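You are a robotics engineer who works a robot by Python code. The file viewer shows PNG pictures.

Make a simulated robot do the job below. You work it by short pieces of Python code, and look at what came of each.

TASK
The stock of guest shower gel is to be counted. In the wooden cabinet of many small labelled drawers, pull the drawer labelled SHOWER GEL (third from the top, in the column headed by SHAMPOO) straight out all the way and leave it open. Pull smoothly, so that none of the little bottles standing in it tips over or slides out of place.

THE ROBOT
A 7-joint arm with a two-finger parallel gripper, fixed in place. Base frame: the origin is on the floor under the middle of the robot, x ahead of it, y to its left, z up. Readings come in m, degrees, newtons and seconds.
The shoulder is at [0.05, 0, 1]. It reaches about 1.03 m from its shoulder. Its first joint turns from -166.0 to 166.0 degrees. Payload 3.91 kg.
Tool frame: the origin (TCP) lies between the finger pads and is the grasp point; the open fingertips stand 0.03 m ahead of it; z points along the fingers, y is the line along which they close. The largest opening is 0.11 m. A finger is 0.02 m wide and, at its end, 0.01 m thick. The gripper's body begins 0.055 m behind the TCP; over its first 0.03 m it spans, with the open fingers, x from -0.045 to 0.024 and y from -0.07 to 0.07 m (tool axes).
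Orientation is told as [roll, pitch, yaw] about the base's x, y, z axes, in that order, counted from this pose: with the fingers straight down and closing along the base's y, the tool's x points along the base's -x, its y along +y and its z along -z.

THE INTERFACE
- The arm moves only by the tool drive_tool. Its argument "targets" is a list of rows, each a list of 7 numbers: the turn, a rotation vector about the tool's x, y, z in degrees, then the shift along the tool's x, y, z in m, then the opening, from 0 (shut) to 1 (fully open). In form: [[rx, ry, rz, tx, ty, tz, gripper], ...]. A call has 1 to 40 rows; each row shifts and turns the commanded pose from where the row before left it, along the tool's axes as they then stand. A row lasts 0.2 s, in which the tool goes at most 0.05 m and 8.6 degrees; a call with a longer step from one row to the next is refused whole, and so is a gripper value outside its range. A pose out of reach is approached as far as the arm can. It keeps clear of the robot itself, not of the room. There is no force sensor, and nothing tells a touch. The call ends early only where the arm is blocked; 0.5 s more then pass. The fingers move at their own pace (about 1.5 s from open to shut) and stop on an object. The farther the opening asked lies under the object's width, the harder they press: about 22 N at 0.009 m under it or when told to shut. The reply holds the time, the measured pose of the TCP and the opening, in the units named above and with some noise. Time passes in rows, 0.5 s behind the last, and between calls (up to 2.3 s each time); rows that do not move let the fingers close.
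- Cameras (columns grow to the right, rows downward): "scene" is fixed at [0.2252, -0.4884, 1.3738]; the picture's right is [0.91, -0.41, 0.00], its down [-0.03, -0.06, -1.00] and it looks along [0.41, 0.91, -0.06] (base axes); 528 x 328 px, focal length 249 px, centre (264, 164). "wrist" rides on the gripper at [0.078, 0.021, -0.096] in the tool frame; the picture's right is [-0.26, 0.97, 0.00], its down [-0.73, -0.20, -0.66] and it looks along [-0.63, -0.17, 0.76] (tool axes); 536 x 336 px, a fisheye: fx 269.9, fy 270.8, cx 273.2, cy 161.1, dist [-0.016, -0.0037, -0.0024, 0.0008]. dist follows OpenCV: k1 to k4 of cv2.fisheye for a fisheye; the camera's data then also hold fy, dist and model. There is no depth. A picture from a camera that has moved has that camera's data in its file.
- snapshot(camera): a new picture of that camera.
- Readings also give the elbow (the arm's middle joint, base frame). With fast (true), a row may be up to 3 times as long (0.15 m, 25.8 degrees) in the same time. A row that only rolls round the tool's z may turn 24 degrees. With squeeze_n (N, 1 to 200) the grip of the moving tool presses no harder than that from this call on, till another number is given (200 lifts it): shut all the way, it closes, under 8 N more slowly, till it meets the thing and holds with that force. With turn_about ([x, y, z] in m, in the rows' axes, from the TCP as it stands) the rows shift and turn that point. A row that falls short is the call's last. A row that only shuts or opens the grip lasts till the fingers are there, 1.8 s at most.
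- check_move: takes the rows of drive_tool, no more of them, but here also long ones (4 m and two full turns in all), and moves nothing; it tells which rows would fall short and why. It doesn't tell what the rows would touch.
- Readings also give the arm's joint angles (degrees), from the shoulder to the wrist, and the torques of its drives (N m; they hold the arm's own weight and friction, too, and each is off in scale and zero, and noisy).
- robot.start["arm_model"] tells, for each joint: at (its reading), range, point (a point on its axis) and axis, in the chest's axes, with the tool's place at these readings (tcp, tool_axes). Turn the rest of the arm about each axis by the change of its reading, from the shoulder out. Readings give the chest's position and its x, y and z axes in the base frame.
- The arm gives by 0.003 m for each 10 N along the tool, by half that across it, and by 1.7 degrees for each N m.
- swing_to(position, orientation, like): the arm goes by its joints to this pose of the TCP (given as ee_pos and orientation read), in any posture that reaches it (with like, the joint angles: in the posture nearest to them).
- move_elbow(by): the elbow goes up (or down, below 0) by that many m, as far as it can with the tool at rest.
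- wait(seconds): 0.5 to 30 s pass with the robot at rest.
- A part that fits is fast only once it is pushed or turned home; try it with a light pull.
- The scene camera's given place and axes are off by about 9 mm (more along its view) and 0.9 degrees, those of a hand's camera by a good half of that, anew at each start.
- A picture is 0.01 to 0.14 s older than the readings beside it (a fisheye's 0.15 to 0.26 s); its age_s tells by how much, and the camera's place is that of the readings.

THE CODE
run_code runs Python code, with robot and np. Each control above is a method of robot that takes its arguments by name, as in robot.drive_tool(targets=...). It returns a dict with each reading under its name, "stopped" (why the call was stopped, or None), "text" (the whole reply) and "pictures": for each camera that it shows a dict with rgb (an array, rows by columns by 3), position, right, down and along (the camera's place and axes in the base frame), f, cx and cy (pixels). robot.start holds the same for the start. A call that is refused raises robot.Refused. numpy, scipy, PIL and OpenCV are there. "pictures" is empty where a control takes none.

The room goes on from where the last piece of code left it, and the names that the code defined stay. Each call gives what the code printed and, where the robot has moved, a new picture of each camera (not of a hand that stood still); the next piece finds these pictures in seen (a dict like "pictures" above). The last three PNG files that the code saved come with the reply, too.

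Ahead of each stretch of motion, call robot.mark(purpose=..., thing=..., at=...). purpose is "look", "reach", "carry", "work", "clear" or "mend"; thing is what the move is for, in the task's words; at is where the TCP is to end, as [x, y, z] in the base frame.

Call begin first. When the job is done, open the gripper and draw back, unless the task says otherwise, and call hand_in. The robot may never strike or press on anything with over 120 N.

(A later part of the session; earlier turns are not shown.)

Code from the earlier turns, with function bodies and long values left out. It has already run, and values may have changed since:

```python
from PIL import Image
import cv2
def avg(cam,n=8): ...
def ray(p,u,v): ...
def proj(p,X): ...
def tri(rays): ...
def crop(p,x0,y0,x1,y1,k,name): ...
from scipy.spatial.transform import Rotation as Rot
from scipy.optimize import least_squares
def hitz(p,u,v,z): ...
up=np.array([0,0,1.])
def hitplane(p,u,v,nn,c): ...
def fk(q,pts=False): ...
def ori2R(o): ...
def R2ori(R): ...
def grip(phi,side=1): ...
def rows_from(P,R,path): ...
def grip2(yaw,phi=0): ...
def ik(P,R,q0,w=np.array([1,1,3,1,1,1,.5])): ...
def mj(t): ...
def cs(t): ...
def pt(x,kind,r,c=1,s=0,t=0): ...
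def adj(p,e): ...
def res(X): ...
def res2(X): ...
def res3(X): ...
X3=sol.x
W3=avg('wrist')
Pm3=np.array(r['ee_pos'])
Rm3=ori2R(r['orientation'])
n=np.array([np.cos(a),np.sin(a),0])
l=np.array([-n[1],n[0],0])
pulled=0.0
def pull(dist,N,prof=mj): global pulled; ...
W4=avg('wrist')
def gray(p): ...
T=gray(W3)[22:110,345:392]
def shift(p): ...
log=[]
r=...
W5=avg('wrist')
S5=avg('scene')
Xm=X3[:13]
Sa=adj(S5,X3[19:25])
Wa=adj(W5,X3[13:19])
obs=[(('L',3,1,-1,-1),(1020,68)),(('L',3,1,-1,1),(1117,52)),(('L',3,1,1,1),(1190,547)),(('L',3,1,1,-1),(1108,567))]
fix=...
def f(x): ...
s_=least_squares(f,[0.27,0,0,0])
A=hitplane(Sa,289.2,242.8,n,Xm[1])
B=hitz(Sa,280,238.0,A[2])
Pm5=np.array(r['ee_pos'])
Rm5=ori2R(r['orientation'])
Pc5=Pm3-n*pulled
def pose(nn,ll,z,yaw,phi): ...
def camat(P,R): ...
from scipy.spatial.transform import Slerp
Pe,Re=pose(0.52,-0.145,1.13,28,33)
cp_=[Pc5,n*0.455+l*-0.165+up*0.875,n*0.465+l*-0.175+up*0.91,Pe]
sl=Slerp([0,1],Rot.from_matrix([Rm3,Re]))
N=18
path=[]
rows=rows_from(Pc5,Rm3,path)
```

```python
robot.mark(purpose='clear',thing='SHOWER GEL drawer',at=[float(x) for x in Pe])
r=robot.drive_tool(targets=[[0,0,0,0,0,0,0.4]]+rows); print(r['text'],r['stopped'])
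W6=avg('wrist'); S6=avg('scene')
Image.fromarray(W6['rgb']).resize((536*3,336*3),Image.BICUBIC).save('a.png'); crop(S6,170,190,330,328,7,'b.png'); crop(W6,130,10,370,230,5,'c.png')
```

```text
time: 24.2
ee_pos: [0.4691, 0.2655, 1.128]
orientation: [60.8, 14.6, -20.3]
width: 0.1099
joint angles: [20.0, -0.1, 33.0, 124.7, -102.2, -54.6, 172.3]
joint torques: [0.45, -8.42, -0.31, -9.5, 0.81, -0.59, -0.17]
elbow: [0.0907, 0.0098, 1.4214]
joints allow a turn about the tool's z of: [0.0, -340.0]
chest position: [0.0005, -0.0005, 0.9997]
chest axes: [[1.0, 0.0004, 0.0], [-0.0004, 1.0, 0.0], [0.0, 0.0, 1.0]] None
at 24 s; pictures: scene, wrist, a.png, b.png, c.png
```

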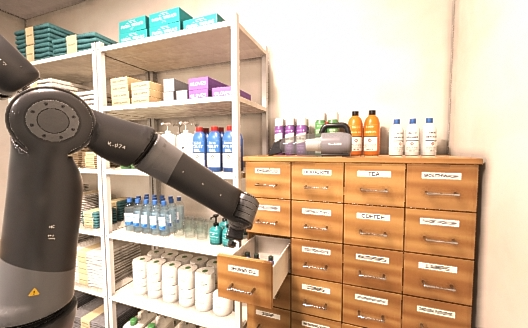

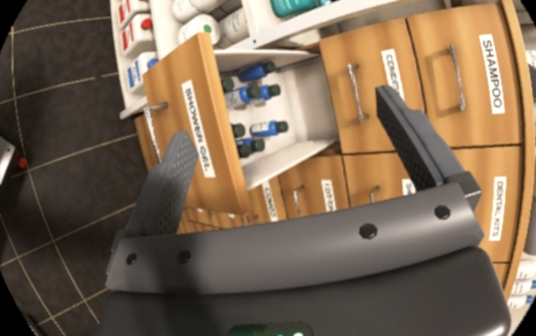

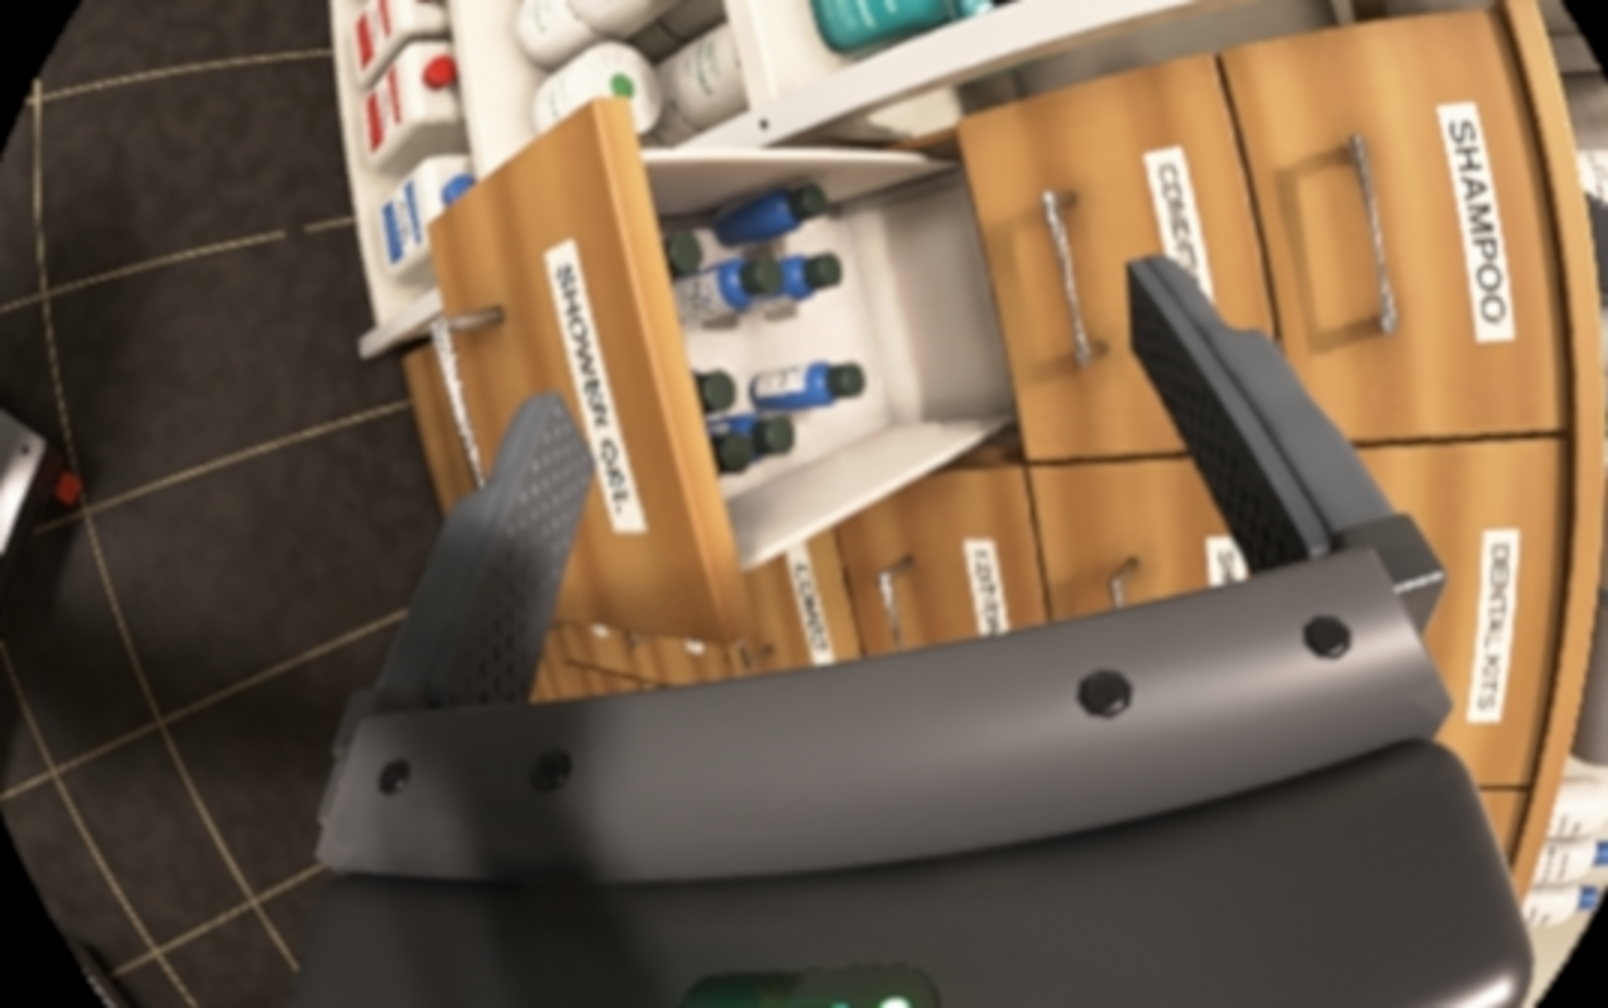

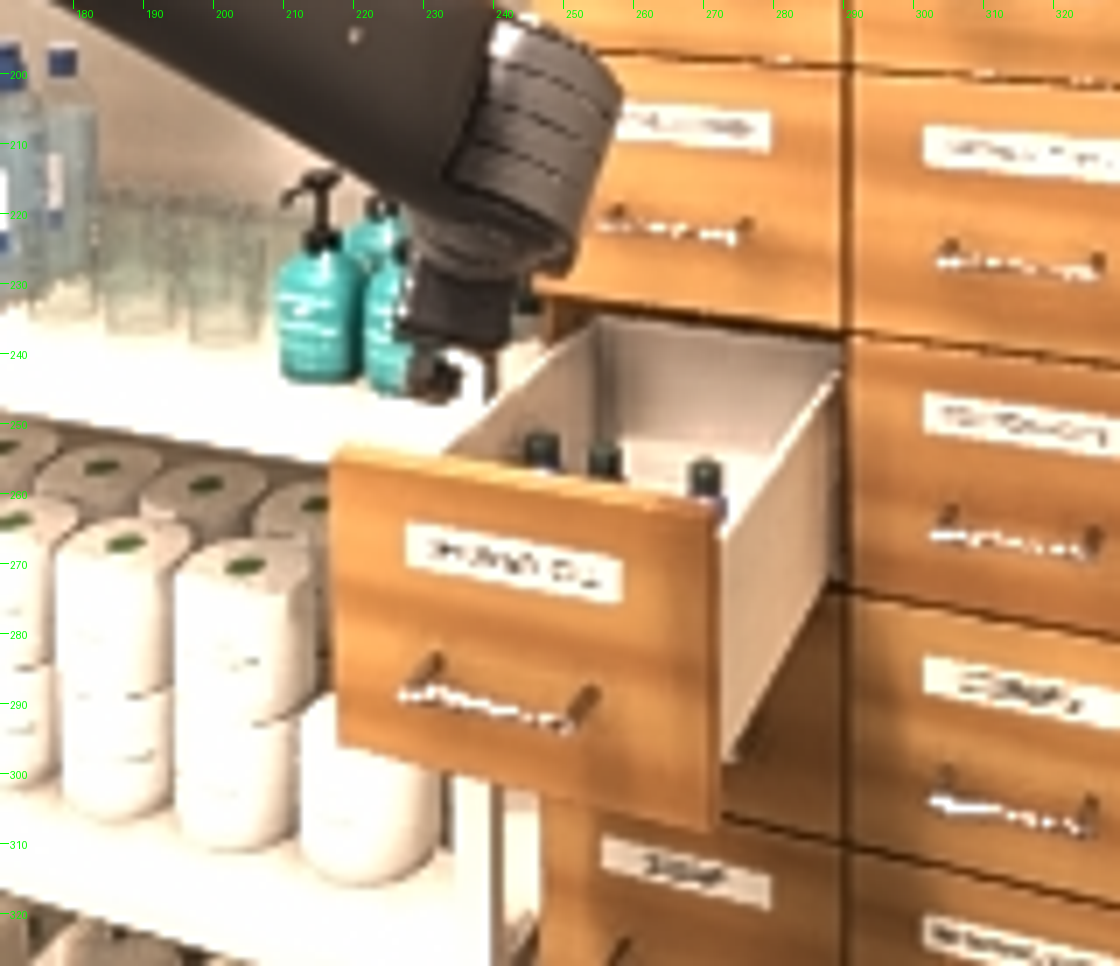

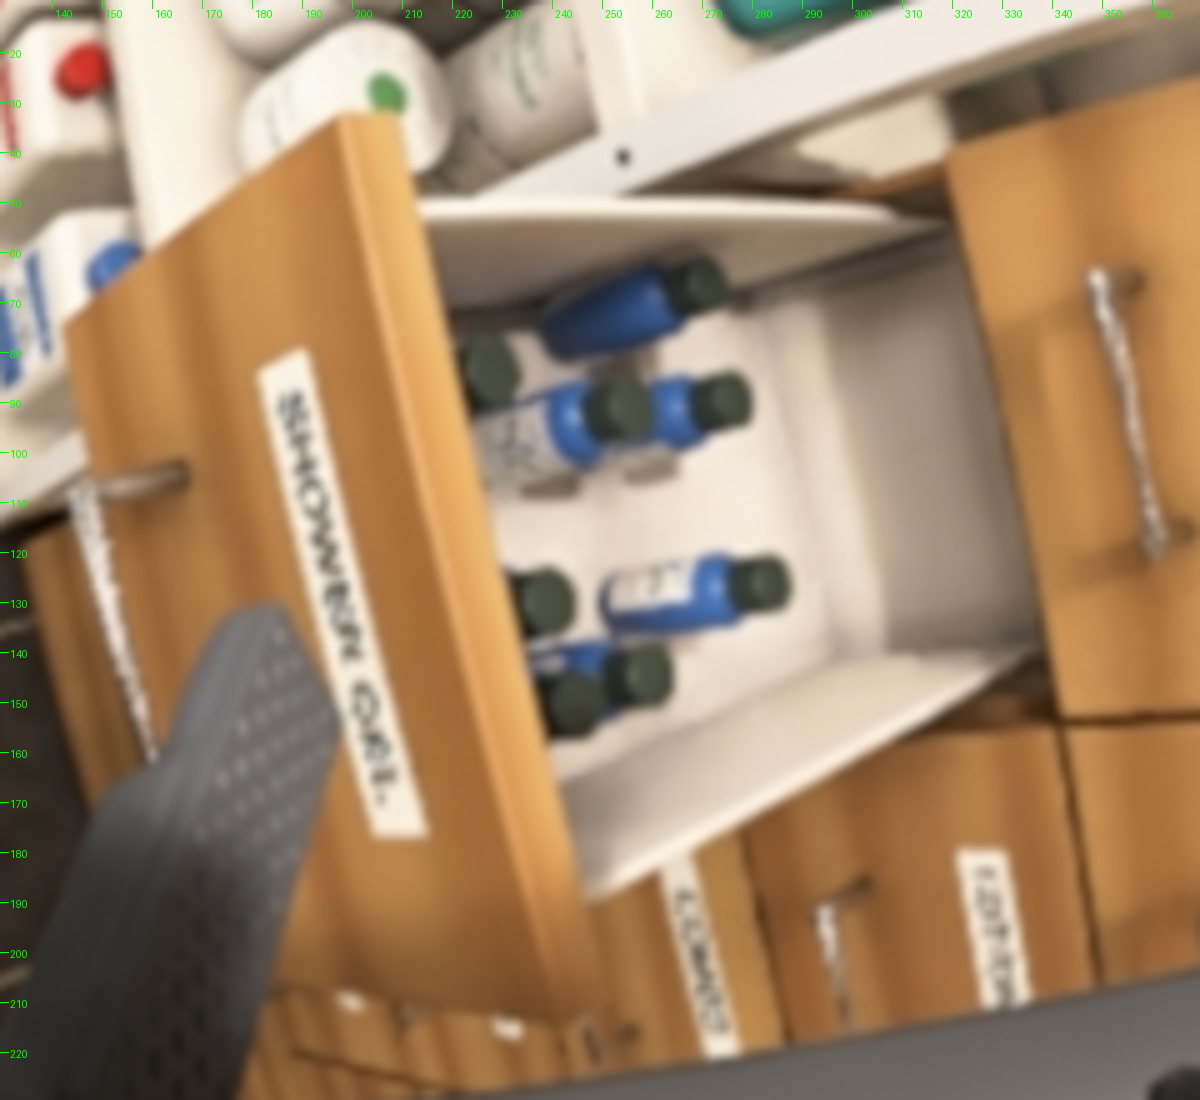

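Request:
hand_in()

```text
Handed in.
```

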